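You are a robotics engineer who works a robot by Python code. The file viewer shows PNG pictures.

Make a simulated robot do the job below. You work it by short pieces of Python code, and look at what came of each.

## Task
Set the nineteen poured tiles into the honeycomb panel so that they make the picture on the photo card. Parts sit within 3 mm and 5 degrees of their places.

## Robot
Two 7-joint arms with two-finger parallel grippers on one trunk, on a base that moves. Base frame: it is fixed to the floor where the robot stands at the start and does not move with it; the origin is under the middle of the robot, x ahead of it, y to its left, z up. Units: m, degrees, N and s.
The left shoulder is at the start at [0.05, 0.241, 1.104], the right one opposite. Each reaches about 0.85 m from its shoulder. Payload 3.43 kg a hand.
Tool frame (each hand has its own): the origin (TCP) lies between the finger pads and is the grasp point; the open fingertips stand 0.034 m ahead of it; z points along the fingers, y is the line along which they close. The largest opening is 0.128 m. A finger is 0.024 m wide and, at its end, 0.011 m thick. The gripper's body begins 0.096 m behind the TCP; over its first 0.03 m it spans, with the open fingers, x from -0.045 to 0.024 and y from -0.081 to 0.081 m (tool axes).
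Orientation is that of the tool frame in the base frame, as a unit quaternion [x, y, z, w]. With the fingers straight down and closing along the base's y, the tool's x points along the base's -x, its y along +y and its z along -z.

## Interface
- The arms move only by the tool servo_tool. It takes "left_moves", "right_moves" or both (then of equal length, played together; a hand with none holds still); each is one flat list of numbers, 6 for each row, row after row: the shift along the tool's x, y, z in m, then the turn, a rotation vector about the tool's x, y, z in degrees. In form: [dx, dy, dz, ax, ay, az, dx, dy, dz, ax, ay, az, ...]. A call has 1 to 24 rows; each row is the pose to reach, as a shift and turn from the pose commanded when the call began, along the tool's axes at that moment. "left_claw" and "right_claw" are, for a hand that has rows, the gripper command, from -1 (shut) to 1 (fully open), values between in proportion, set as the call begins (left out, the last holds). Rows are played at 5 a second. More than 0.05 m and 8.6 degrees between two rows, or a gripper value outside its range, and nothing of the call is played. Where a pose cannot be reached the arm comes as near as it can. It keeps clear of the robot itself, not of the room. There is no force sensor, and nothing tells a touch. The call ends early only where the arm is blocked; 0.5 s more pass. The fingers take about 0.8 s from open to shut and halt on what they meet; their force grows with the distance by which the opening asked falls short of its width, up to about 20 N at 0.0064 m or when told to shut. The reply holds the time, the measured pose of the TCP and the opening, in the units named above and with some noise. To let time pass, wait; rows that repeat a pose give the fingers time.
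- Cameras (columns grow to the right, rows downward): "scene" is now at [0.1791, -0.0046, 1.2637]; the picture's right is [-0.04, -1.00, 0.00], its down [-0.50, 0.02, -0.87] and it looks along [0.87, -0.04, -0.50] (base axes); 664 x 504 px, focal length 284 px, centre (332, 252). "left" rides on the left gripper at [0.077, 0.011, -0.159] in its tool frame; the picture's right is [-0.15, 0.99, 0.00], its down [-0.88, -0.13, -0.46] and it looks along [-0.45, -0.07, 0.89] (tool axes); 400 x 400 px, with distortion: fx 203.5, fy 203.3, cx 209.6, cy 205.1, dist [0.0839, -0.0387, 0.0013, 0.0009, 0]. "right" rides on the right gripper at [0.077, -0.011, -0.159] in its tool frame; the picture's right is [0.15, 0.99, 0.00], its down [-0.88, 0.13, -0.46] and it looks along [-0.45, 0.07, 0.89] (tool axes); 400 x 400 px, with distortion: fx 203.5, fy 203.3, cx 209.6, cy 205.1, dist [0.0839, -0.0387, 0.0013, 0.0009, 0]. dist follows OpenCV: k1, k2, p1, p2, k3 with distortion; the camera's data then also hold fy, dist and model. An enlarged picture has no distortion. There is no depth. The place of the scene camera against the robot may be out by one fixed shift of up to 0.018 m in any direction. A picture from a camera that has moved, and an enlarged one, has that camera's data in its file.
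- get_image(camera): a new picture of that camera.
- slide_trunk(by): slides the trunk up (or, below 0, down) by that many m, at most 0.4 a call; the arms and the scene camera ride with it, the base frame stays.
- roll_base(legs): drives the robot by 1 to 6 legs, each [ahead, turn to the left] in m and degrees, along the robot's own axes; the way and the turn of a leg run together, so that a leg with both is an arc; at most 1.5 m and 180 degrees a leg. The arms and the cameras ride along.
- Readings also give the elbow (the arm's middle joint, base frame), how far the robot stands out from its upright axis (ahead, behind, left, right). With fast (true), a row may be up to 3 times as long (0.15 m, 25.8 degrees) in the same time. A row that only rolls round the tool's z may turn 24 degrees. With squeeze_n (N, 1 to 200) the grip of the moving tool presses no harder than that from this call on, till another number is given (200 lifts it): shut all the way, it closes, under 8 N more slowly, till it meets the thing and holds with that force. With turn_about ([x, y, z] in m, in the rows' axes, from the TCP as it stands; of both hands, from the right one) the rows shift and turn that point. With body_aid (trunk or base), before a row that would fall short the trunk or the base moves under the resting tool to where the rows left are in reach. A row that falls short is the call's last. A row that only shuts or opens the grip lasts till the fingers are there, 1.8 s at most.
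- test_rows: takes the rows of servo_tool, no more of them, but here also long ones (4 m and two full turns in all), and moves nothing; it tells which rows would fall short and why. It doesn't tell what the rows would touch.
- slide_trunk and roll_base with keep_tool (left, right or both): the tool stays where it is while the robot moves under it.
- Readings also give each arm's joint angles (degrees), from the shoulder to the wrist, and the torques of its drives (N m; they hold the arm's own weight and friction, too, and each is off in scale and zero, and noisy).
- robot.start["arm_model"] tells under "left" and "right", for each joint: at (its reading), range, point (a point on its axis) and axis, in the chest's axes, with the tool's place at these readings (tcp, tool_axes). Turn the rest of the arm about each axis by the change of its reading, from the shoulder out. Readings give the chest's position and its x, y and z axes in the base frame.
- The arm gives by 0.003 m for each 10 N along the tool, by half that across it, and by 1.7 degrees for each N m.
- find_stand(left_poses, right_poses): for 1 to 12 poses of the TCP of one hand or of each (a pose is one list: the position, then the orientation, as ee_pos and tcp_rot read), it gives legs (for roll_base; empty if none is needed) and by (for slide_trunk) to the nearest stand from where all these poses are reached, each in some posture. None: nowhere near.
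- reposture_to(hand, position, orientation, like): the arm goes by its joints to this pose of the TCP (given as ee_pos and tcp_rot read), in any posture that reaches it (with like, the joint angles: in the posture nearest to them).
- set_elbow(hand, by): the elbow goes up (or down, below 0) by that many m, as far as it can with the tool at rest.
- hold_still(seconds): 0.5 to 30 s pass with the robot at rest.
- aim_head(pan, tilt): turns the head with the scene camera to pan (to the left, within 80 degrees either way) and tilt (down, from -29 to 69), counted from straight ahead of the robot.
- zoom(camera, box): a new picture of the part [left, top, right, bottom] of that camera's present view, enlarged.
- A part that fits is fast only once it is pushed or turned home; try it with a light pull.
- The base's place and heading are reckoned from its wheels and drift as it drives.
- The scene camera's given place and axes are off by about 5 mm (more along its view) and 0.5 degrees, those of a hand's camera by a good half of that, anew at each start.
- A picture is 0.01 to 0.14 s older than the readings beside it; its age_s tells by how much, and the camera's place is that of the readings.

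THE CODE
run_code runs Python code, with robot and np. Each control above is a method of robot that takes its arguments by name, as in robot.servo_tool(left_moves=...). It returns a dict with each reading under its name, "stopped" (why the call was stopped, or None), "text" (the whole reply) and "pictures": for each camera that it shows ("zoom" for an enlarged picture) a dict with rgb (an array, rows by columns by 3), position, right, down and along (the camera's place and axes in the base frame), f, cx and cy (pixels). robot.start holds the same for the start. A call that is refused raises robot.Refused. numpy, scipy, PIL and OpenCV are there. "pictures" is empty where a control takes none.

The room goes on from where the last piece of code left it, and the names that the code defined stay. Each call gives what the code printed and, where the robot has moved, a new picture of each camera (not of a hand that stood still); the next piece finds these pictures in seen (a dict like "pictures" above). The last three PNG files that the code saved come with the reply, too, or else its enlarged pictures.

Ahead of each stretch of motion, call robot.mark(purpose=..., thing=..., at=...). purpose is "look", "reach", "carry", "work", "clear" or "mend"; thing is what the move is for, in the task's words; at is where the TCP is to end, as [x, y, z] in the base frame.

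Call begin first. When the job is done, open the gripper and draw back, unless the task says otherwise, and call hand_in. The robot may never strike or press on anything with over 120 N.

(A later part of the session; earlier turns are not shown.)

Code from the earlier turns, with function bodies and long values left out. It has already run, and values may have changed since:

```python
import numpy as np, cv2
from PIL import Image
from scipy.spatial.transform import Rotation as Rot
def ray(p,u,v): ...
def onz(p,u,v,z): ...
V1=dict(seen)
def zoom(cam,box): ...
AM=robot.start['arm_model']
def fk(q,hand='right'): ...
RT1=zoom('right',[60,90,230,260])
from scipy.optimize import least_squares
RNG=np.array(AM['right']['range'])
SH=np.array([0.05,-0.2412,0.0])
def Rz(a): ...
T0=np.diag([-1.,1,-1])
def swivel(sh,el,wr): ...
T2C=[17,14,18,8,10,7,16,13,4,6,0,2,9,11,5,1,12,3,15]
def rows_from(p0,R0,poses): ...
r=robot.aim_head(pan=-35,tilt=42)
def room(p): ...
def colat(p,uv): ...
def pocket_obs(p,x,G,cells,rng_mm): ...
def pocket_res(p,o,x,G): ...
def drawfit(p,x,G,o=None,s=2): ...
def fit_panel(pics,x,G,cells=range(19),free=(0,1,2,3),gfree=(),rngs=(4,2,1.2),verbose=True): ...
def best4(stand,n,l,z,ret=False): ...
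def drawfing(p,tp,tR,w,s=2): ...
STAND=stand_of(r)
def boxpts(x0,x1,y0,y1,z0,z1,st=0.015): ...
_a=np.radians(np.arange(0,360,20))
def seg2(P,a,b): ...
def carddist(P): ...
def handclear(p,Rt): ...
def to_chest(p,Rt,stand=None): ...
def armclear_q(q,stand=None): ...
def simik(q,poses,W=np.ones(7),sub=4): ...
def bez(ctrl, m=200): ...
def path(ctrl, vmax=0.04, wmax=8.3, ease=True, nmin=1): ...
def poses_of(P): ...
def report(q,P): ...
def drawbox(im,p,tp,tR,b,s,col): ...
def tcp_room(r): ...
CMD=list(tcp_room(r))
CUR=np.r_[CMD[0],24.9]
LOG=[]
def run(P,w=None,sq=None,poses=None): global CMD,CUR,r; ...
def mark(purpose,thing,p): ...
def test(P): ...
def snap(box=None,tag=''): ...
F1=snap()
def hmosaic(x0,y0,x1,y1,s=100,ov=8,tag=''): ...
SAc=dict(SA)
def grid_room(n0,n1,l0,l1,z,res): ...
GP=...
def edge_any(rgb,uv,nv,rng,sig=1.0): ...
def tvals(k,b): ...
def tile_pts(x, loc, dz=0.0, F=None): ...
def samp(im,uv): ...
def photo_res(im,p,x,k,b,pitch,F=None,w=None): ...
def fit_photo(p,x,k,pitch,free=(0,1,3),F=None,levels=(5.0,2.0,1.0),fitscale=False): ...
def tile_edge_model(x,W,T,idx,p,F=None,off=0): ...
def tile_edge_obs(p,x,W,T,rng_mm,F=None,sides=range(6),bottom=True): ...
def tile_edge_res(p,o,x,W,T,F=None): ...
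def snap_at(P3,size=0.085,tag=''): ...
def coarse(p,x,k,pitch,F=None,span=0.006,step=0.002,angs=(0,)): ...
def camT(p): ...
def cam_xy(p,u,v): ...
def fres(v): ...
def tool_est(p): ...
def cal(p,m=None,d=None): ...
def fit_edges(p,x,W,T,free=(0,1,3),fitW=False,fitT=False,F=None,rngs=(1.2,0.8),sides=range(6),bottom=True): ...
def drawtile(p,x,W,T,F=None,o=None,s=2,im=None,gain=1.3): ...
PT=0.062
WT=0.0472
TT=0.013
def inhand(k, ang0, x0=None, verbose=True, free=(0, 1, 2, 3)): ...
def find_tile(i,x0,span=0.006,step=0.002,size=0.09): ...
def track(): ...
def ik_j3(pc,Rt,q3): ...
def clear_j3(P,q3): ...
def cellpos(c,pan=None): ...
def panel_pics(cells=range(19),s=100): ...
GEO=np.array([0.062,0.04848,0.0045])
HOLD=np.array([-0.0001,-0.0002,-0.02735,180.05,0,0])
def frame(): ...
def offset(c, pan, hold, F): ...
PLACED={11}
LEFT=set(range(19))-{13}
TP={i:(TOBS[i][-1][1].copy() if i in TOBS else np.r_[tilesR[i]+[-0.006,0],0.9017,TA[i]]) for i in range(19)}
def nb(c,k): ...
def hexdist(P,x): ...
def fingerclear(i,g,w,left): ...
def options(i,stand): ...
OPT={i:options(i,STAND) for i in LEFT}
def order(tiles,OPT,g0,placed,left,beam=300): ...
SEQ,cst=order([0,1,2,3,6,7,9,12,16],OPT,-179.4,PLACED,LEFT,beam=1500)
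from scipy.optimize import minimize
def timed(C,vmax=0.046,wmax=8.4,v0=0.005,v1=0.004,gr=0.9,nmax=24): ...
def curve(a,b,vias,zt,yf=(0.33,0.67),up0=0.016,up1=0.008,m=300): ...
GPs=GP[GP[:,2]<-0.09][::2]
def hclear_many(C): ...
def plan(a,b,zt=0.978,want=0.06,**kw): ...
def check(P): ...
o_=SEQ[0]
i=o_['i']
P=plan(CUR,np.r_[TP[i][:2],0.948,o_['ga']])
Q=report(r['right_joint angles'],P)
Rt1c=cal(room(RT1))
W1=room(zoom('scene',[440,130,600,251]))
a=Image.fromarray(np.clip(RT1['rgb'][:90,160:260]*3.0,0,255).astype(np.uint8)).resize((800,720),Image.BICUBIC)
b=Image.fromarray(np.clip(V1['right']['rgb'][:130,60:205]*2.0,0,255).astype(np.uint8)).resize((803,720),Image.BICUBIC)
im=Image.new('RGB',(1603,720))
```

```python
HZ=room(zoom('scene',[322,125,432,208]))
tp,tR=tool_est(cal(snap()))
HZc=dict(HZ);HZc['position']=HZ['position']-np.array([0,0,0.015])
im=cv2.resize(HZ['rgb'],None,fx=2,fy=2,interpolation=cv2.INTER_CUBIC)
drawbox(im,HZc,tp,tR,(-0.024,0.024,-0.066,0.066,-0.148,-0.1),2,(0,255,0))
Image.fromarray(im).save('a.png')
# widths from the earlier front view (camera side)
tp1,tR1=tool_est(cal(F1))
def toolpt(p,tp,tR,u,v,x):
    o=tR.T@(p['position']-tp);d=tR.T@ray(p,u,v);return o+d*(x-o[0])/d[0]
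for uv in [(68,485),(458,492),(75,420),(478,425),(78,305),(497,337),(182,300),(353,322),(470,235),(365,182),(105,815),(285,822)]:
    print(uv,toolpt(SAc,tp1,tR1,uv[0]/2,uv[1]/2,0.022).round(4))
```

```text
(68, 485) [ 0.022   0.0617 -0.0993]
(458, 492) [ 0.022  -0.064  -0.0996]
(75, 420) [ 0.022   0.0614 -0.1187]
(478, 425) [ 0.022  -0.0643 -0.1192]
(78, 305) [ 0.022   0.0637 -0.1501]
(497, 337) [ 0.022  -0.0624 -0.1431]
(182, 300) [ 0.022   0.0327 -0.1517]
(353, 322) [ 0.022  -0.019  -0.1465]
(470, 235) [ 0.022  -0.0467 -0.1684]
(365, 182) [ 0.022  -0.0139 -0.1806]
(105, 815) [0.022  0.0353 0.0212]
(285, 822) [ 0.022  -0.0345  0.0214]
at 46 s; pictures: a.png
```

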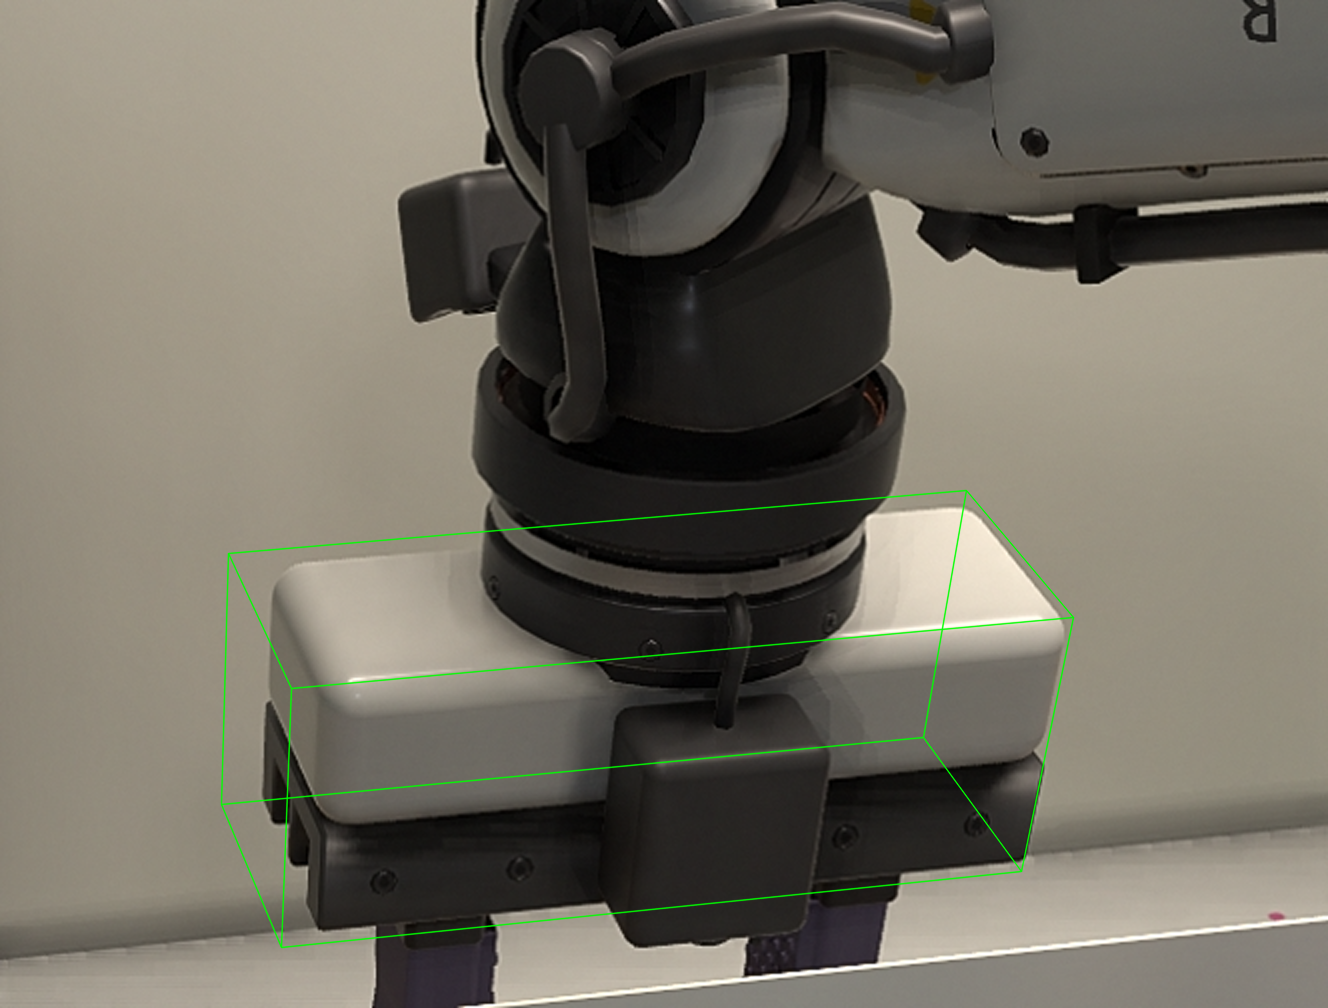

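```python
WALL=-1.358
GP=np.vstack([boxpts(-0.025,0.025,-0.065,0.065,-0.148,-0.096,0.022),boxpts(-0.046,-0.025,-0.018,0.018,-0.138,-0.096,0.022),boxpts(0.035,0.102,-0.030,0.008,-0.197,-0.150,0.022),boxpts(-0.012,0.012,-0.05,0.05,-0.096,0.034,0.025),
   *[np.c_[(0.038 if z>-0.2 else 0.05)*np.cos(_a),(0.038 if z>-0.2 else 0.05)*np.sin(_a),np.full(18,z)] for z in np.arange(-0.27,-0.14,0.02)]])
GPs=GP[GP[:,2]<-0.09];print(len(GPs))
_carddist=carddist
def carddist(P): return np.minimum(_carddist(P),P[:,1]-WALL)
OPT={i:options(i,STAND) for i in LEFT}
def showopt(OPT):
    for i in sorted(OPT):
        if OPT[i]: print('%2d>%2d'%(i,T2C[i]),''.join(' |%4d %4d j%4d %4d c%2d %2d f%2d'%(o['ga'],o['gb'],o['ja'],o['jb'],min(99,o['ca']*1e3),min(99,o['cb']*1e3),1e3*fingerclear(i,o['ga'],0.066,LEFT)) for o in OPT[i]))
showopt(OPT)
def order(tiles,OPT,g0,placed,left,beam=300):
    st=[(0,g0,frozenset(),[])];pm0=sum(1<<c for c in placed);fc={}
    for step in range(len(tiles)):
        nx={}
        for cost,g,done,seq in st:
            pm=pm0|sum(1<<T2C[i] for i in done)
            for i in tiles:
                if i in done: continue
                near=frozenset(j for j in left-done if np.linalg.norm(TP[j][:2]-TP[i][:2])<0.1)
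                for o in OPT[i]:
                    if max(abs(o['ja']),abs(o['jb']))>152 or o['ca']<0.012 or o['cb']<0.03: continue
                    key=(i,o['k'],near)
                    if key not in fc: fc[key]=fingerclear(i,o['ga'],0.066,near)
                    if fc[key]<0.005: continue
                    nn=bin(nb(T2C[i],o['k'])&pm).count('1')
                    c=cost+max(60,abs(o['ga']-g))+max(60,abs(o['gb']-o['ga']))+60*nn*nn+3000*max(0,0.012-fc[key])+8000*max(0,0.04-o['ca'])+5000*max(0,0.05-o['cb'])+max(0,max(abs(o['ja']),abs(o['jb']))-130)*3+max(0,abs(o['ga']-g)-130)*3+max(0,abs(o['ga']-o['gb'])-130)*3
                    kk=(done|{i},round(o['gb']))
                    if kk not in nx or nx[kk][0]>c: nx[kk]=(c,o['gb'],done|{i},seq+[dict(o,nn=nn,fc=fc[key])])
        st=sorted(nx.values(),key=lambda s:s[0])[:beam]
    for o in st[0][3]: print(o['i'],T2C[o['i']],'k',o['k'],'g %.0f>%.0f j7 %.0f>%.0f clear %.3f %.3f finger %.3f nn %d'%(o['ga'],o['gb'],o['ja'],o['jb'],o['ca'],o['cb'],o['fc'],o['nn']))
    return st[0][3],st[0][0]
SEQ,cst=order([0,1,2,3,6,7,9,12,16],OPT,-179.4,PLACED,LEFT,beam=1500)
```

```text
300
 0>17  |-273    0 j 131 -113 c41  5 f12 |-213   60 j  71 -173 c20 27 f10 |-153 -239 j  11  126 c13 27 f 6 | -93 -179 j -48   66 c36 57 f12 | -33 -119 j-108    6 c20 27 f10 |  27  -59 j-168  -53 c32 27 f 6
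 1>14  |  -9    0 j-149 -125 c96 59 f 1 |-309 -299 j 150  174 c99 78 f16 |-249 -239 j  90  114 c99 78 f 9 |-189 -179 j  30   54 c96 99 f 1 |-129 -119 j -29   -5 c62 78 f16 | -69  -59 j -89  -65 c92 78 f 9
 2>18  | -54    0 j-121 -117 c99  6 f23 |-354   60 j 178 -177 c99 27 f11 |-294 -239 j 118  122 c65 27 f10 |-234 -179 j  58   62 c83 58 f23 |-174 -119 j  -1    2 c99 27 f11 |-114  -59 j -61  -57 c99 27 f10
 3> 8  |-306    0 j 115 -140 c-11 99 f20 |-246 -299 j  55  159 c-7 99 f23 |-186 -239 j  -4   99 c21 99 f12 |-126 -179 j -64   39 c30 99 f20 | -66 -119 j-124  -20 c39 99 f23 |-366  -59 j 175  -80 c21 99 f12
 4>10  | -33    0 j-107 -140 c23 99 f15 |  26 -299 j-167  159 c15 99 f 8 |-273 -239 j 132   99 c35 99 f 0 |-213 -179 j  72   39 c23 99 f15 |-153 -119 j  12  -20 c15 99 f 8 | -93  -59 j -47  -80 c 0 99 f 0
 5> 7  |-322    0 j 165 -145 c96 99 f13 |-262 -299 j 105  154 c99 99 f10 |-202 -239 j  45   94 c93 99 f10 |-142 -179 j -14   34 c93 99 f13 | -82 -119 j -74  -25 c60 99 f10 | -22  -59 j-134  -85 c93 99 f10
 6>16  |-237    0 j  63 -110 c74  5 f16 |-177   60 j   3 -170 c99 26 f 7 |-117 -239 j -56  129 c99 26 f11 | -57 -179 j-116   69 c99 57 f16 |   2 -119 j-176    9 c99 26 f 7 |-297  -59 j 123  -50 c61 26 f11
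 7>13  |-164    0 j -23 -123 c18 59 f 9 |-104 -299 j -83  176 c37 77 f 3 | -44 -239 j-143  116 c23 77 f19 |-344 -179 j 156   56 c18 99 f 9 |-284 -119 j  96   -3 c-18 77 f 3 |-224  -59 j  36  -63 c 9 77 f19
 8> 4  |-177    0 j  30 -160 c53 99 f 2 |-117 -299 j -29  139 c52 99 f 2 | -57 -239 j -89   79 c11 99 f-7 |   2 -179 j-149   19 c53 99 f 2 |-297 -119 j 150  -40 c52 99 f 2 |-237  -59 j  90 -100 c64 99 f-7
 9> 6  | -63    0 j -96 -163 c82 99 f15 |  -3 -299 j-156  136 c99 99 f 2 |-303 -239 j 143   76 c99 99 f11 |-243 -179 j  83   16 c99 99 f15 |-183 -119 j  23  -43 c99 99 f 2 |-123  -59 j -36 -103 c99 99 f11
12> 9  | -84    0 j -64 -138 c76 99 f-8 | -24 -299 j-124  161 c41 99 f11 |-324 -239 j 175  101 c79 99 f20 |-264 -179 j 115   41 c86 99 f-8 |-204 -119 j  55  -18 c93 99 f11 |-144  -59 j  -4  -78 c79 99 f20
14> 5  |  -7    0 j-176 -158 c94 99 f17 |-307 -299 j 123  141 c63 99 f13 |-247 -239 j  63   81 c64 99 f10 |-187 -179 j   3   21 c94 99 f17 |-127 -119 j -56  -38 c99 99 f13 | -67  -59 j-116  -98 c99 99 f10
16>12  |-246    0 j  72 -123 c99 58 f31 |-186 -299 j  12  176 c99 84 f12 |-126 -239 j -47  116 c99 77 f25 | -66 -179 j-107   56 c99 99 f31 |  -6 -119 j-167   -3 c99 84 f12 |-306  -59 j 132  -63 c99 77 f25
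7 13 k 0 g -165>1 j7 -24>-123 clear 0.018 0.059 finger 0.009 nn 0
3 8 k 4 g -66>-119 j7 -125>-20 clear 0.039 0.130 finger 0.033 nn 0
16 12 k 2 g -127>-239 j7 -47>117 clear 0.193 0.077 finger 0.026 nn 0
9 6 k 3 g -244>-179 j7 83>17 clear 0.135 0.220 finger 0.015 nn 0
12 9 k 5 g -144>-59 j7 -4>-78 clear 0.079 0.131 finger 0.021 nn 0
6 16 k 3 g -58>-179 j7 -116>70 clear 0.110 0.057 finger 0.016 nn 0
1 14 k 4 g -129>-119 j7 -30>-6 clear 0.063 0.078 finger 0.017 nn 0
0 17 k 3 g -93>-179 j7 -49>67 clear 0.036 0.058 finger 0.012 nn 1
2 18 k 3 g -234>-179 j7 58>62 clear 0.084 0.059 finger 0.050 nn 1
at 46 s; pictures: none, as the robot has not moved
```

```python
import time
NAME={0:'teal, orange and pink striped tile',1:'white and teal tile with black dots on orange',2:'teal, black and gold tile',3:'white tile with the gold spot',4:'blue, white and teal tile with teal rings',5:'blue and black tile with pink rings',6:'tile with many rings',7:'pink and purple tile with blue rings',8:'pink and purple tile with a gold dot',9:'teal and white tile with black dots',10:'black and purple tile with pink rings',11:'blue and white tile with pink dots',12:'pink and black tile with gold rings',13:'orange and pink tile',14:'purple and pink tile',15:'blue and white tile with gold dots',16:'blue, black and purple tile',17:'purple and black tile',18:'orange, pink, white and teal tile'}
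IGN={"right joints allow a turn about the tool's z of"}
def run(P,w=None,sq=None,poses=None):
    global r,CMD,CUR
    ps=poses_of(P) if poses is None else poses
    kw=dict(right_moves=rows_from(CMD[0],CMD[1],ps))
    if w is not None: kw['right_claw']=float(np.clip(w/0.064-1,-1,1))
    if sq is not None: kw['squeeze_n']=sq
    q_before=np.array(r['right_joint angles']);t0=r['time']
    r=robot.servo_tool(**kw)
    CMD=[ps[-1][0].copy(),ps[-1][1].copy()];CUR=np.array(P[-1],float)
    LOG.append(dict(P=np.array(P),q0=q_before,r={k:v for k,v in r.items() if k!='pictures'},cmd=(CMD[0].copy(),CMD[1].copy())))
    p,Rt=tcp_room(r);ex=[k for k in r if k not in robot.start and k not in IGN]
    print('t %.1f (%d rows %.1fs)'%(r['time'],len(P),r['time']-t0),'err',((p-CMD[0])*1000).round(1),'w',r['right_grip_width'],'q',r['right_joint angles'],'zc',r['chest position'][2],'clear %.3f %.3f'%armclear_q(r['right_joint angles']))
    if r['stopped'] or ex:
        print('  !!',r['stopped'],{k:r[k] for k in ex});raise RuntimeError('call ended unusually')
    return r
def kof(o): return (60*o['k']+180)%360-180
def reach(o,w=0.066,dry=False,**kw):
    i=o['i'];g=TP[i][3]+60*o['k'];g+=360*np.round((o['ga']-g)/360)
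    P=plan(CUR,np.r_[TP[i][:2],0.948,g],**kw);check(P)
    if dry: return P
    go_reach(o,P,w)
def go_reach(o,P,w=0.066):
    assert len(P)<=24 and 'every row' in test(P)
    mark('reach',NAME[o['i']],P[-1]-[0,0,0.019,0])
    run(P,w=w)
def look_tile(o,z=-0.046):
    i=o['i'];F=frame();x0=np.r_[F[1].T@(TP[i][:3]-F[0]),-60*o['k'],0,0]
    p_=cal(snap_at(TP[i][:3],size=0.075));F=frame_of(p_)
    x=coarse(p_,x0,T2C[i],PT,F,span=0.008,step=0.002);x,_,q=fit_photo(p_,x,T2C[i],PT,free=(0,1,3),F=F)
    y,_,_,ob,m=fit_edges(p_,x,WT,TT,free=(0,1,2,3),F=F,rngs=(1.0,0.6),bottom=False)
    x2,_,q2=fit_photo(p_,x,T2C[i],PT,free=(0,1,2,3),F=F,levels=(1.0,))
    print(' tile fixed z',(x*[1e3,1e3,1e3,1,1,1])[:4].round(2),'q %.3f'%q,'photo',(x2*[1e3,1e3,1e3,1,1,1])[:4].round(2),'edge',(y*[1e3,1e3,1e3,1,1,1])[:4].round(2),'mad %.2f'%m)
    return x,x2,y,F,p_
def frame_of(p):
    tp,tR=tool_est(p);return (tp,tR@T0.T)
o_=[o for o in OPT[9] if o['k']==3][0]
P=reach(o_,dry=True);print(P.round(3))
```

```text
rows 14 hand-card min 0.108 arm-card [0.032, 0.045] every row is in reach
[[   0.949   -0.866    0.94  -179.358]
 [   0.949   -0.866    0.95  -179.358]
 [   0.946   -0.872    0.965 -180.998]
 [   0.931   -0.899    0.976 -187.986]
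 [   0.913   -0.93     0.978 -196.173]
 [   0.895   -0.962    0.978 -204.36 ]
 [   0.877   -0.993    0.978 -212.547]
 [   0.86    -1.024    0.978 -220.696]
 [   0.842   -1.055    0.978 -228.883]
 [   0.824   -1.086    0.976 -236.954]
 [   0.813   -1.106    0.969 -242.068]
 [   0.809   -1.113    0.959 -243.815]
 [   0.809   -1.113    0.952 -243.877]
 [   0.809   -1.113    0.948 -243.877]]
at 46 s; pictures: scene
```

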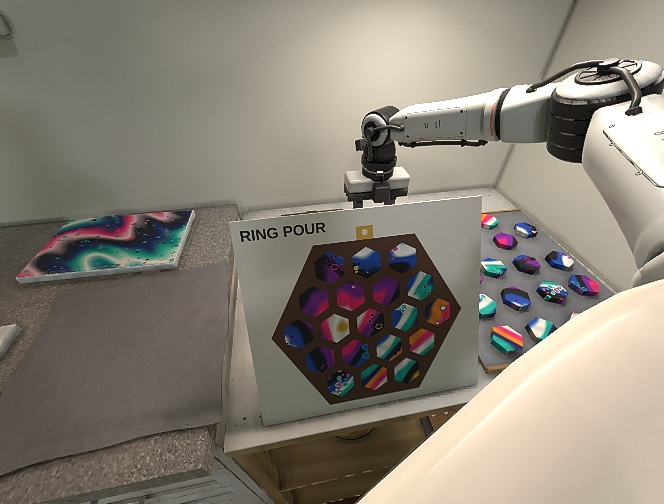

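```python
go_reach(o_,P,w=0.064);track()
x,x2,y,F,p_=look_tile(o_)
time.sleep(0.5);track()
x,x2,y,F,p_=look_tile(o_)
```

```text
t 48.9 (14 rows 3.1s) err [0.4 0.8 0.4] w 0.0641 q [115.4, 101.9, -118.0, 94.7, -95.3, 87.7, 82.9] zc 1.2284 clear 0.139 0.128
 cam-based err [ 0.3   1.9  -0.86] [-0.14  0.25  0.15] age 0.02
 tile fixed z [  -0.97   -0.68  -45.44 -180.1 ] q 0.994 photo [  -1.44   -0.78  -44.22 -180.05] edge [  -0.75   -0.62  -45.96 -179.95] mad 0.08
 cam-based err [ 0.3   1.9  -0.86] [-0.14  0.25  0.15] age 0.02
 tile fixed z [  -0.97   -0.69  -45.44 -180.1 ] q 0.994 photo [  -1.45   -0.78  -44.22 -180.05] edge [  -0.75   -0.63  -45.97 -179.95] mad 0.08
at 49 s; pictures: scene, right, 270_zoom.png, 274_zoom.png
```

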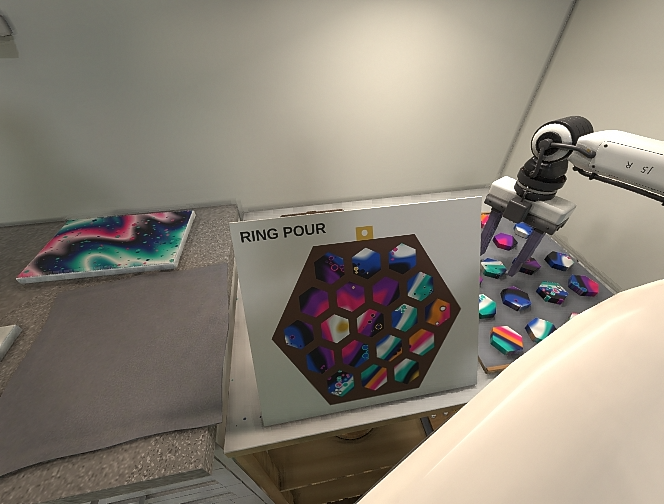

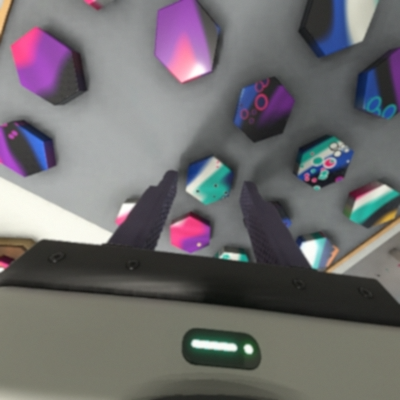

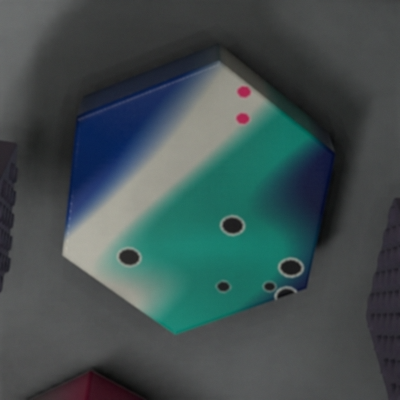

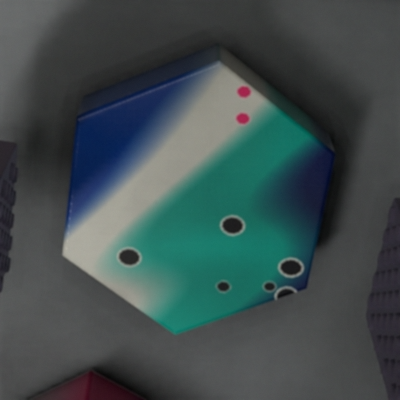

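```python
def sil_obs(p,x,F,sides,rg):
    o=tile_edge_obs(p,x,WT,TT,rg,F,sides,bottom=False);return o
def side_dirs(x): return [(30+60*s+x[3]+180)%360-180 for s in range(6)]   # 0 = away from the camera
def fit_sil(p,x,F,maxang=100,free=(0,1,2,3)):
    sides=[s for s,a in enumerate(side_dirs(x)) if abs(a)<maxang]
    x=np.array(x,float);free=list(free);un=np.array([1e-3,1e-3,1e-3,1,1,1])[free];cp=np.array(p['position'])
    for rg in (0.8,0.5):
        idx=np.array([(s,t,0,0) for s in sides for t in np.linspace(-.38,.38,25)],float)
        uv=tile_edge_model(x,WT,TT,idx,p,F);i2=idx.copy();i2[:,1]+=.05
        tv=tile_edge_model(x,WT,TT,i2,p,F)-uv;tv/=np.linalg.norm(tv,axis=1)[:,None];nv=np.c_[-tv[:,1],tv[:,0]]
        sc=((tile_edge_model(x,WT,TT,idx,p,F,0.001)-uv)*nv).sum(1);nv*=np.sign(sc)[:,None];sc=np.abs(sc)
        t,st,ok=edge_any(p['rgb'],uv,nv,max(2,rg*np.median(sc)));ok&=st>2.5
        o=dict(idx=idx[ok],e=(uv+nv*t[:,None])[ok],nv=nv[ok],sc=sc[ok]);x0=x.copy()
        def up(v): y=x0.copy();y[free]+=v*un;return y
        s=least_squares(lambda v:np.r_[tile_edge_res(p,o,up(v),WT,TT,F),v*0.03],np.zeros(len(free)),loss='cauchy',f_scale=0.1);x=up(s.x)
    return x,o,np.median(np.abs(s.fun)),[int((o['idx'][:,0]==s_).sum()) for s_ in sides]
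MM=np.array([1e3,1e3,1e3,1,1,1])
def hand_pic(z=-0.027):
    F=frame();p_=cal(snap_at(F[0]+F[1]@[0,0,z],size=0.066));return p_,frame_of(p_)
def descend(o,x,F,w=None):
    d=F[1]@np.array([x[0],x[1],x[2]+0.027]);da=(x[3]+60*o['k']+180)%360-180
    tg=CUR+np.r_[d,da];fr=np.array([0.2,0.45,0.7,0.9,1.0]);P=CUR+np.outer(fr,tg-CUR)
    P[:,[0,1,3]]=(CUR+np.outer([0.6,1,1,1,1],tg-CUR))[:,[0,1,3]]
    mark('reach',NAME[o['i']],tg);run(P,w=w)
    p_,F=hand_pic();c=T2C[o['i']];x0=np.array([0,0,-0.027,-60*o['k'],0,0])
    x=coarse(p_,x0,c,PT,F,span=0.003,step=0.0015);x,_,q=fit_photo(p_,x,c,PT,free=(0,1,3),F=F)
    y,ob,m,cnt=fit_sil(p_,x,F);x2,_,q2=fit_photo(p_,x,c,PT,free=(0,1,2,3),F=F,levels=(1.0,))
    print(' at tile: sil',(y*MM)[:4].round(2),'mad %.2f'%m,cnt,'photo',(x2*MM)[:4].round(2),'q %.3f'%q2,'world z %.4f'%tile_pts(y,np.zeros((1,2)),0,F)[0,2])
    return y,x2,p_,F,ob
def grip(o,y,x2):
    global HOLD
    mark('reach',NAME[o['i']],CUR);run([CUR],w=0.0,sq=10)
    p_,F=hand_pic();c=T2C[o['i']];x0=x2.copy();x0[1]=0
    x3,_,q=fit_photo(p_,x0,c,PT,free=(0,1,2,3),F=F,levels=(2.0,1.0))
    h=y+(x3-x2);h[2]=y[2]+np.clip(x3[2]-x2[2],-0.0003,0.0003);h[0]+=(x3[2]-x2[2]-(h[2]-y[2]))*0.41
    y3,ob,m,cnt=fit_sil(p_,h,F,maxang=60,free=(0,1))
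    print(' gripped: photo',(x3*MM)[:4].round(2),'q %.3f'%q,'hold',(h*MM)[:4].round(2),'sil',(y3*MM)[:4].round(2),cnt)
    assert 0.045<r['right_grip_width']<0.048
    HOLD=h.copy();HOLD[0]=(h[0]+y3[0])/2;HOLD[1]=(h[1]+y3[1]-0.0002)/3 if abs(h[1])<0.001 else h[1];o['photo']=x3
    return p_,F,ob
xm=x.copy();xm[:3]=(x[:3]+y[:3])/2
y,x2,p_,F,ob=descend(o_,xm,F)
im1=drawtile(p_,y,WT,TT,F,ob,s=1.5)
assert np.abs(y[:2]).max()<0.004 and -0.029<y[2]<-0.025
p_,F,ob=grip(o_,y,x2)
Image.fromarray(np.hstack([im1,drawtile(p_,HOLD,WT,TT,F,ob,s=1.5)])).save('a.png')
```

```text
t 50.3 (5 rows 1.4s) err [-0.2 -0.3 -1.2] w 0.0641 q [113.6, 101.4, -120.2, 93.8, -95.0, 83.8, 82.6] zc 1.2284 clear 0.138 0.128
 at tile: sil [   1.67   -0.87  -28.95 -179.73] mad 0.04 [25, 25, 25, 21] photo [  -0.13   -0.96  -25.38 -179.93] q 0.995 world z 0.8997
t 51.7 (1 rows 1.4s) err [-0.2 -0.3 -1.2] w 0.0465 q [113.6, 101.4, -120.2, 93.8, -95.0, 83.8, 82.6] zc 1.2284 clear 0.138 0.128
 gripped: photo [   1.22    0.12  -28.14 -179.42] q 0.973 hold [   2.01    0.21  -29.25 -179.22] sil [   1.81   -0.12  -29.25 -179.22] [25, 25]
at 52 s; pictures: scene, right, a.png
```

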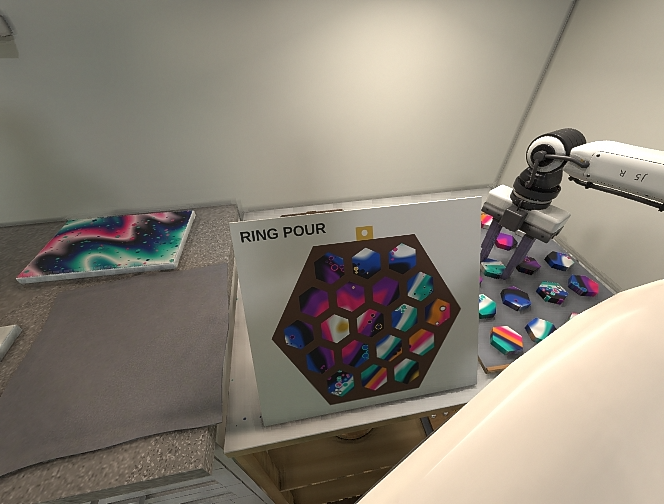

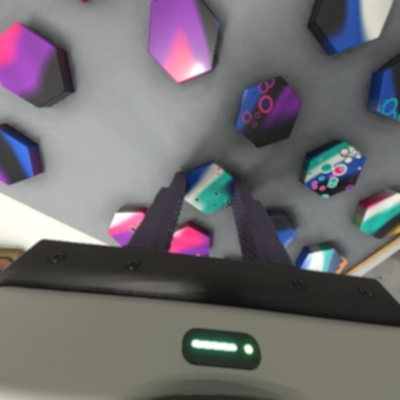

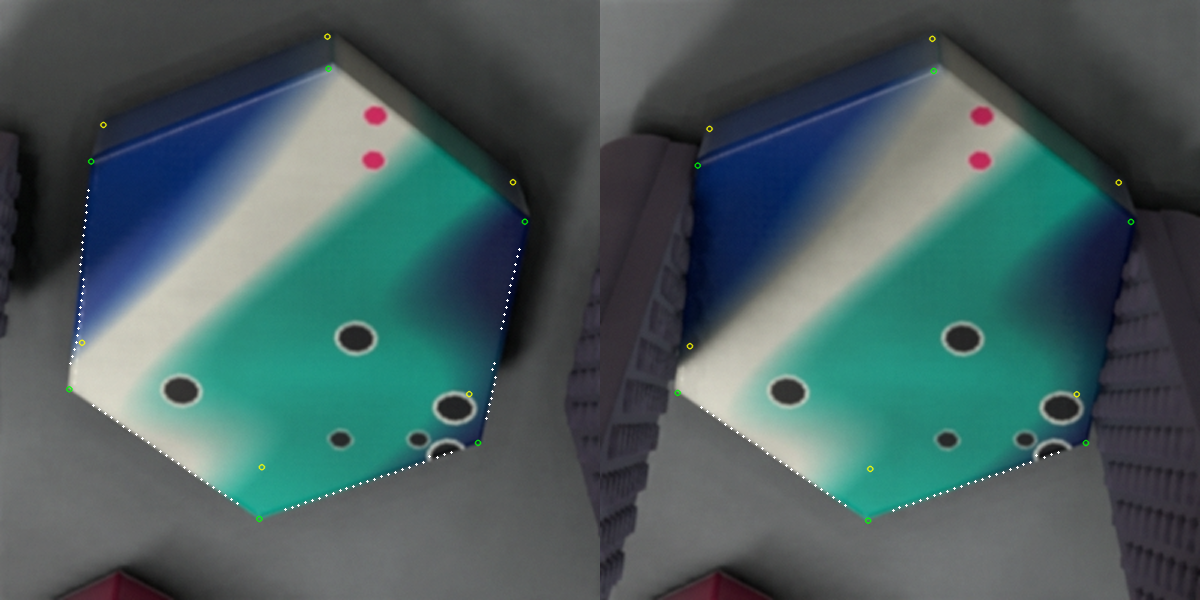

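```python
ZT=0.9017
def hand_z():
    F=frame();return 0.45*F[0][2]+0.25*tcp_room(r)[0][2]+0.3*(CMD[0][2]-0.0005)
def hold_fit(o,z,x0=None,verbose=True):
    p_,F=hand_pic();c=T2C[o['i']]
    x=np.array([0,0,z,-60*o['k'],0,0]) if x0 is None else np.array(x0,float)
    if x0 is None: x=coarse(p_,x,c,PT,F,span=0.003,step=0.0015)
    x,_,q=fit_photo(p_,x,c,PT,free=(0,1,3),F=F,levels=(2.0,1.0))
    y,ob,m,cnt=fit_sil(p_,x,F,maxang=60,free=(0,1,3))
    e,_,_,ob2,m2=fit_edges(p_,x,WT,TT,free=(0,1,3),F=F,sides=[s for s,a in enumerate(side_dirs(x)) if abs(abs(a)-90)>20],rngs=(0.7,0.5),bottom=True)
    if verbose: print(' hold photo',(x*MM)[:4].round(2),'q %.3f'%q,'far edges',(y*MM)[:4].round(2),cnt,'all edges',(e*MM)[:4].round(2))
    return x,y,e,p_,F,ob2
zh=ZT-hand_z();print(zh)
x,y,e,p_,F,ob=hold_fit(o_,zh)
Image.fromarray(drawtile(p_,x,WT,TT,F,ob)).save('a.png')
```

```text
-0.02687509788061826
 hold photo [   0.63   -0.01  -26.88 -179.47] q 0.974 far edges [   0.48   -0.25  -26.88 -179.66] [25, 24] all edges [   0.4    -0.14  -26.88 -179.81]
at 52 s; pictures: a.png
```

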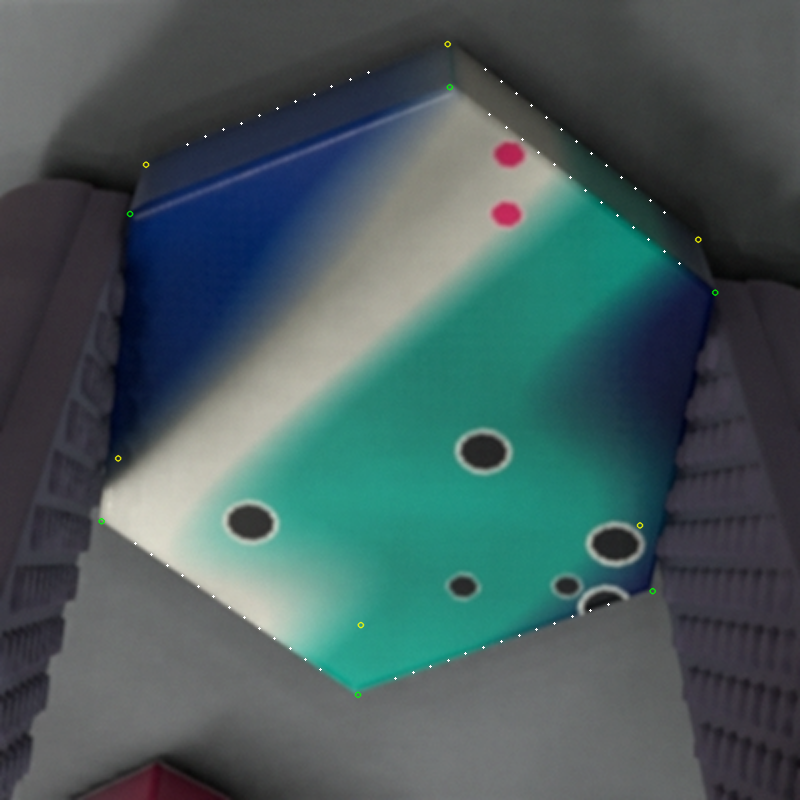

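```python
def set_hold(o,x,y,e):
    global HOLD
    HOLD=x.copy();HOLD[0]=np.median([x[0],y[0],e[0]]);HOLD[1]=np.median([x[1],y[1],e[1],-0.0002]);HOLD[3]=-60*o['k']+0.1;o['photo']=x.copy()
set_hold(o_,x,y,e)
SEAT=0.0085;PAN=np.array([0.9466,-0.741,0.8998,0.7]);BIAS=np.array([0.0012,-0.0005,0.0])
def seat_cmd(o):
    g=PAN[3]-HOLD[3];g+=360*np.round((o['gb']-g)/360)
    top=cellpos(T2C[o['i']])+[0,0,SEAT]
    return np.r_[top-Rz(np.radians(g))@HOLD[:3]+BIAS,g]
def carry(o,dry=False,h=0.012,**kw):
    s_=seat_cmd(o);P=plan(CUR,s_+[0,0,h,0],zt=0.982,**dict(dict(up0=0.014,up1=0.010),**kw));check(P)
    if dry: return P
    go_carry(o,P)
def go_carry(o,P):
    assert len(P)<=24 and 'every row' in test(P)
    mark('carry',NAME[o['i']],seat_cmd(o));run(P)
def measure(o,ret=False):
    c=T2C[o['i']];free=[k for k in range(19) if k not in PLACED]
    pics=panel_pics(cells=free,s=134);F=frame_of(pics[0])
    xa,_,obs=fit_panel(pics,PAN,GEO,cells=free,verbose=False)
    n=sum(len(b['idx']) for b in obs if b is not None);res=np.concatenate([pocket_res(p,b,xa,GEO) for p,b in zip(pics,obs) if b is not None and len(b['idx'])])
    print(' panel',xa.round(4),'n',n,'mad %.3f'%np.median(np.abs(res)),'cam err',((F[0]-CMD[0])*1e3).round(1))
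    d=offset(c,xa,HOLD,F)
    return (d,xa,F,pics,obs) if ret else d
def slip(o):
    p_,F=hand_pic();x,_,q=fit_photo(p_,o['photo'],T2C[o['i']],PT,free=(0,1,3),F=F,levels=(2.0,1.0))
    print(' slip',((x-o['photo'])*MM)[:4].round(2),'q %.3f'%q);return p_,F
P=carry(o_,dry=True)
go_carry(o_,P);d=measure(o_);slip(o_)
```

```text
rows 15 hand-card min 0.115 arm-card [0.018, 0.033] every row is in reach
t 55.0 (15 rows 3.3s) err [ 0.2 -1.  -0.1] w 0.0465 q [93.8, 38.8, -112.9, 43.5, -72.7, 78.0, 26.7] zc 1.2299 clear 0.027 0.365
 panel [ 0.9464 -0.741   0.8994  0.7289] n 367 mad 0.036 cam err [-1.3  0.7 -0.5]
 to seat mm [ -0.16  -0.2  -11.92] turn -0.00 tilt [-0.11 -0.11]
 slip [-0.13 -0.03  0.   -0.15] q 0.914
at 55 s; pictures: scene, right, 295_zoom.png, 296_zoom.png, 299_zoom.png
```

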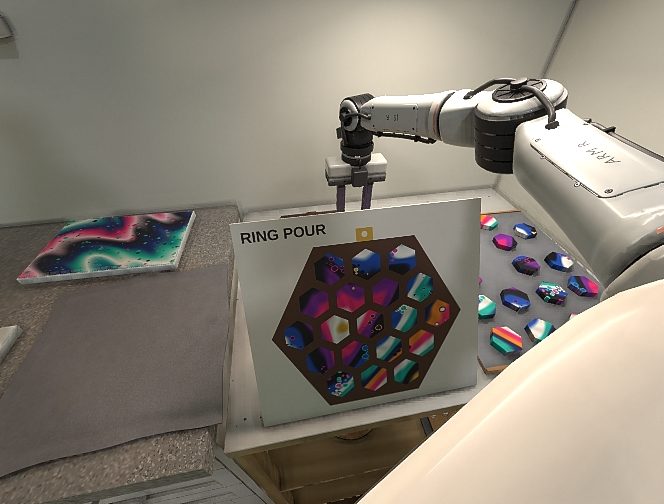

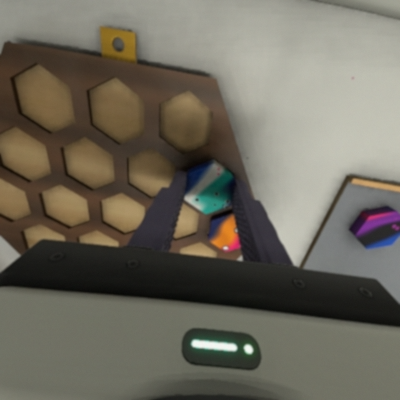

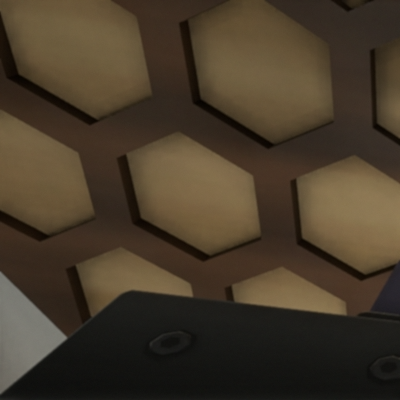

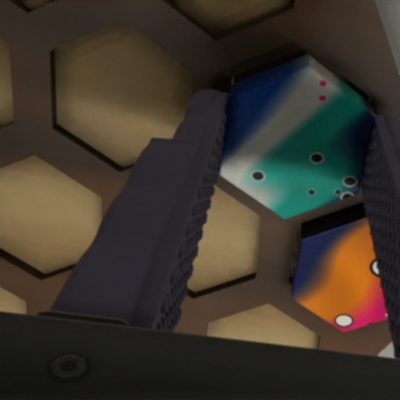

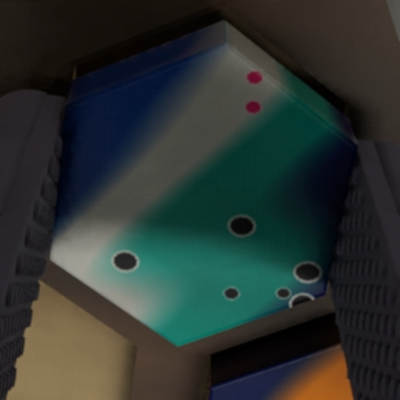

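```python
def insert(o,d,press=0.001):
    a=CUR+[d[0],d[1],0,d[3]];n=max(2,int(np.ceil((-d[2]+press)/0.0032)))
    P=np.array([a+[0,0,(d[2]-press)*f,0] for f in np.arange(1,n+1)/n])
    mark('carry',NAME[o['i']],P[-1]);run(P);d=measure(o);p_,F=slip(o);return d,p_,F
d,p_,F=insert(o_,d)
Image.fromarray(drawtile(p_,HOLD,WT,TT,F,gain=2.0)).save('a.png')
```

```text
t 56.2 (5 rows 1.2s) err [-1.2 -0.1  0.9] w 0.0465 q [92.5, 38.8, -112.9, 43.5, -72.9, 76.8, 26.8] zc 1.2299 clear 0.021 0.365
 panel [ 0.9472 -0.741   0.9002  0.5901] n 332 mad 0.043 cam err [-1.5 -0.2  2.1]
 to seat mm [ 0.82  0.75 -0.75] turn 0.05 tilt [-0.11 -0.07]
 slip [-0.18 -0.02  0.   -0.29] q 0.905
at 56 s; pictures: scene, right, a.png
```

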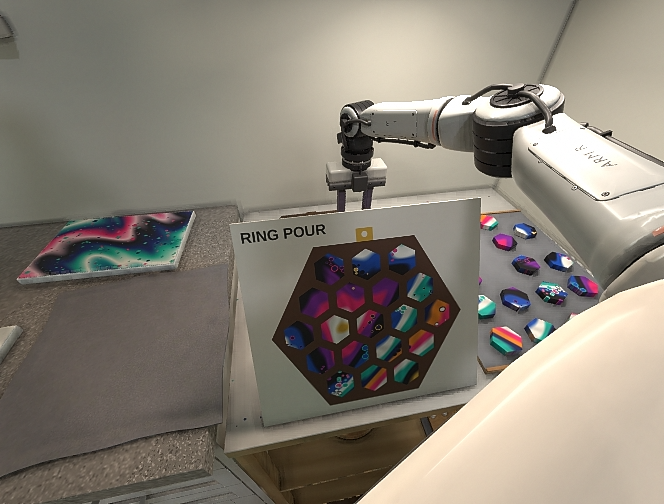

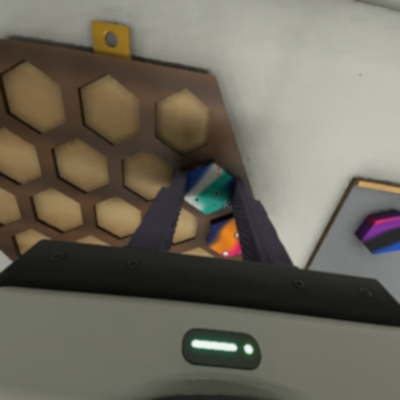

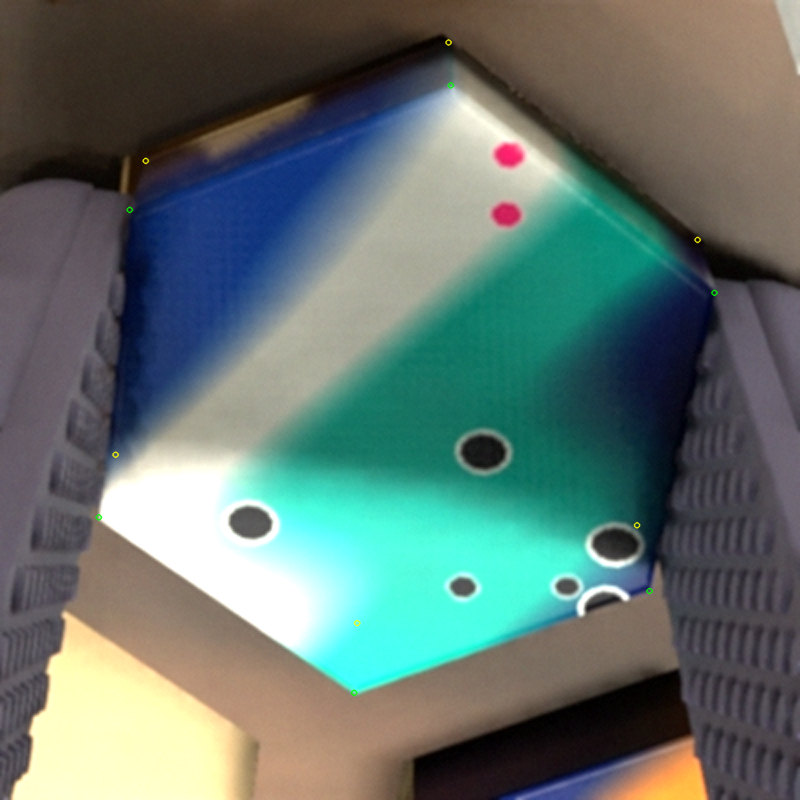

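```python
def release(o,w=0.0505):
    mark('clear',NAME[o['i']],CUR);run([CUR],w=w)
    PLACED.add(T2C[o['i']]);LEFT.discard(o['i'])
    return slip(o)
p_,F=release(o_)
def simik2(q,poses,par,sub=2):
    W=np.exp(np.r_[par[:3],0,par[3],par[3],par[3]]);q=np.array(q,float);out=[];p0,R0,_,_=fk(q);mid=RNG.mean(1);hw=(RNG[:,1]-RNG[:,0])/2
    qr=np.array(AM['right']['at'])
    for p,Rt in poses:
        p1,R1=to_chest(p,Rt);rv=Rot.from_matrix(R1@R0.T).as_rotvec()
        for s in np.arange(1,sub+1)/sub:
            pt=p0+(p1-p0)*s;Rtt=Rot.from_rotvec(rv*s).as_matrix()@R0
            pc,Rc,pts,ax=fk(q);J=np.vstack([np.cross(ax,pc-pts).T,ax.T]);Jw=J*W;Ji=W[:,None]*(Jw.T@np.linalg.inv(Jw@Jw.T+1e-6*np.eye(6)))
            e=np.r_[pt-pc,Rot.from_matrix(Rtt@Rc.T).as_rotvec()];u=(q-mid)/hw
            z=np.radians(-par[4]*u*10-par[5]*u**5*10+par[6]*(qr-q)*0.1)
            q=q+np.degrees(Ji@e+z-Ji@(J@z))
        p0,R0=p1,R1;out.append(q.copy())
    return np.array(out)
for L_ in LOG:
    q1=np.array(L_['r']['right_joint angles']);Q=simik2(L_['q0'],poses_of(L_['P']),np.zeros(7))[-1]
    sw=lambda q:swivel(SH,*fk(q)[2][[3,5]])
    print(len(L_['P']),'q0',L_['q0'][:6],'real',q1[[0,2]],'pinv',Q[[0,2]].round(1),'swivel %.1f -> %.1f (pinv %.1f)'%(sw(L_['q0']),sw(q1),sw(Q)))
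```

```text
t 57.0 (1 rows 0.8s) err [-0.6  0.3 -0.8] w 0.0505 q [92.3, 38.4, -112.8, 42.7, -72.7, 77.1, 26.4] zc 1.2299 clear 0.020 0.368
 slip [ 0.17  0.49  0.   -0.36] q 0.908
9 q0 [133.8  36.3 -91.4  85.9 -54.2 115.4] real [ 129.4 -118.5] pinv [ 120.1 -106.2] swivel 6.5 -> 5.6 (pinv 0.1)
8 q0 [ 129.4   64.2 -118.5   88.5  -73.9   98.4] real [ 119.6 -121.4] pinv [ 124.1 -127. ] swivel 5.6 -> 3.0 (pinv 4.4)
5 q0 [ 119.6   84.8 -121.4   72.4  -86.7   89.3] real [ 110.7 -123.9] pinv [ 110.8 -126.6] swivel 3.0 -> 11.9 (pinv 14.6)
4 q0 [ 110.7   84.9 -123.9   72.4  -83.8   76.9] real [ 111.7 -122.7] pinv [ 111.6 -123.4] swivel 11.9 -> 10.1 (pinv 11.1)
4 q0 [ 111.7   84.9 -122.7   72.4  -84.8   80. ] real [ 109.9 -122.9] pinv [ 109.8 -123.5] swivel 10.1 -> 12.1 (pinv 13.0)
3 q0 [ 109.9   82.8 -122.9   73.6  -83.9   78.1] real [ 108.3 -123.3] pinv [ 108.  -123.7] swivel 12.1 -> 13.8 (pinv 14.6)
1 q0 [ 108.3   82.1 -123.3   72.8  -83.    76.3] real [ 108.3 -123.3] pinv [ 107.8 -123.4] swivel 13.8 -> 13.8 (pinv 14.5)
16 q0 [ 108.3   82.2 -123.3   72.8  -83.    76.3] real [ 103.5 -119.8] pinv [ 104.1 -121.7] swivel 13.8 -> 20.3 (pinv 22.0)
3 q0 [ 103.5   52.8 -119.8   69.2  -75.    75.5] real [ 101.3 -119.8] pinv [ 101.3 -119.9] swivel 20.3 -> 21.2 (pinv 21.5)
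4 q0 [ 101.3   52.5 -119.8   68.5  -75.2   73.5] real [ 100.8 -119.8] pinv [ 100.5 -119.8] swivel 21.2 -> 21.3 (pinv 21.7)
2 q0 [ 100.8   52.6 -119.8   68.4  -75.3   73. ] real [ 100.7 -119.7] pinv [ 100.2 -119.7] swivel 21.3 -> 21.3 (pinv 21.7)
3 q0 [ 100.7   52.5 -119.7   68.3  -75.4   73. ] real [ 101.1 -119.7] pinv [ 100.8 -119.5] swivel 21.3 -> 21.1 (pinv 21.3)
4 q0 [ 101.1   52.8 -119.7   68.9  -75.5   73.3] real [ 100.5 -119.6] pinv [  99.8 -119.6] swivel 21.1 -> 21.3 (pinv 21.8)
3 q0 [ 100.5   52.5 -119.6   68.5  -75.6   72.9] real [ 100.6 -119.6] pinv [ 100.2 -119.4] swivel 21.3 -> 21.2 (pinv 21.5)
14 q0 [ 100.6   52.7 -119.6   68.7  -75.7   72.8] real [ 115.4 -118. ] pinv [ 120.1 -121.6] swivel 21.2 -> -1.6 (pinv -2.9)
5 q0 [ 115.4  101.9 -118.    94.7  -95.3   87.7] real [ 113.6 -120.2] pinv [ 114.4 -120.8] swivel -1.6 -> 1.6 (pinv 1.5)
1 q0 [ 113.6  101.4 -120.2   93.8  -95.    83.8] real [ 113.6 -120.2] pinv [ 113.8 -120.3] swivel 1.6 -> 1.6 (pinv 1.7)
15 q0 [ 113.6  101.4 -120.2   93.8  -95.    83.8] real [  93.8 -112.9] pinv [  93.8 -113.5] swivel 1.6 -> 20.2 (pinv 21.0)
5 q0 [  93.8   38.8 -112.9   43.5  -72.7   78. ] real [  92.5 -112.9] pinv [  92.1 -112.7] swivel 20.2 -> 20.7 (pinv 20.8)
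1 q0 [  92.5   38.8 -112.9   43.5  -72.9   76.8] real [  92.3 -112.8] pinv [  92.  -112.6] swivel 20.7 -> 20.7 (pinv 20.7)
at 57 s; pictures: scene, right, 314_zoom.png
```

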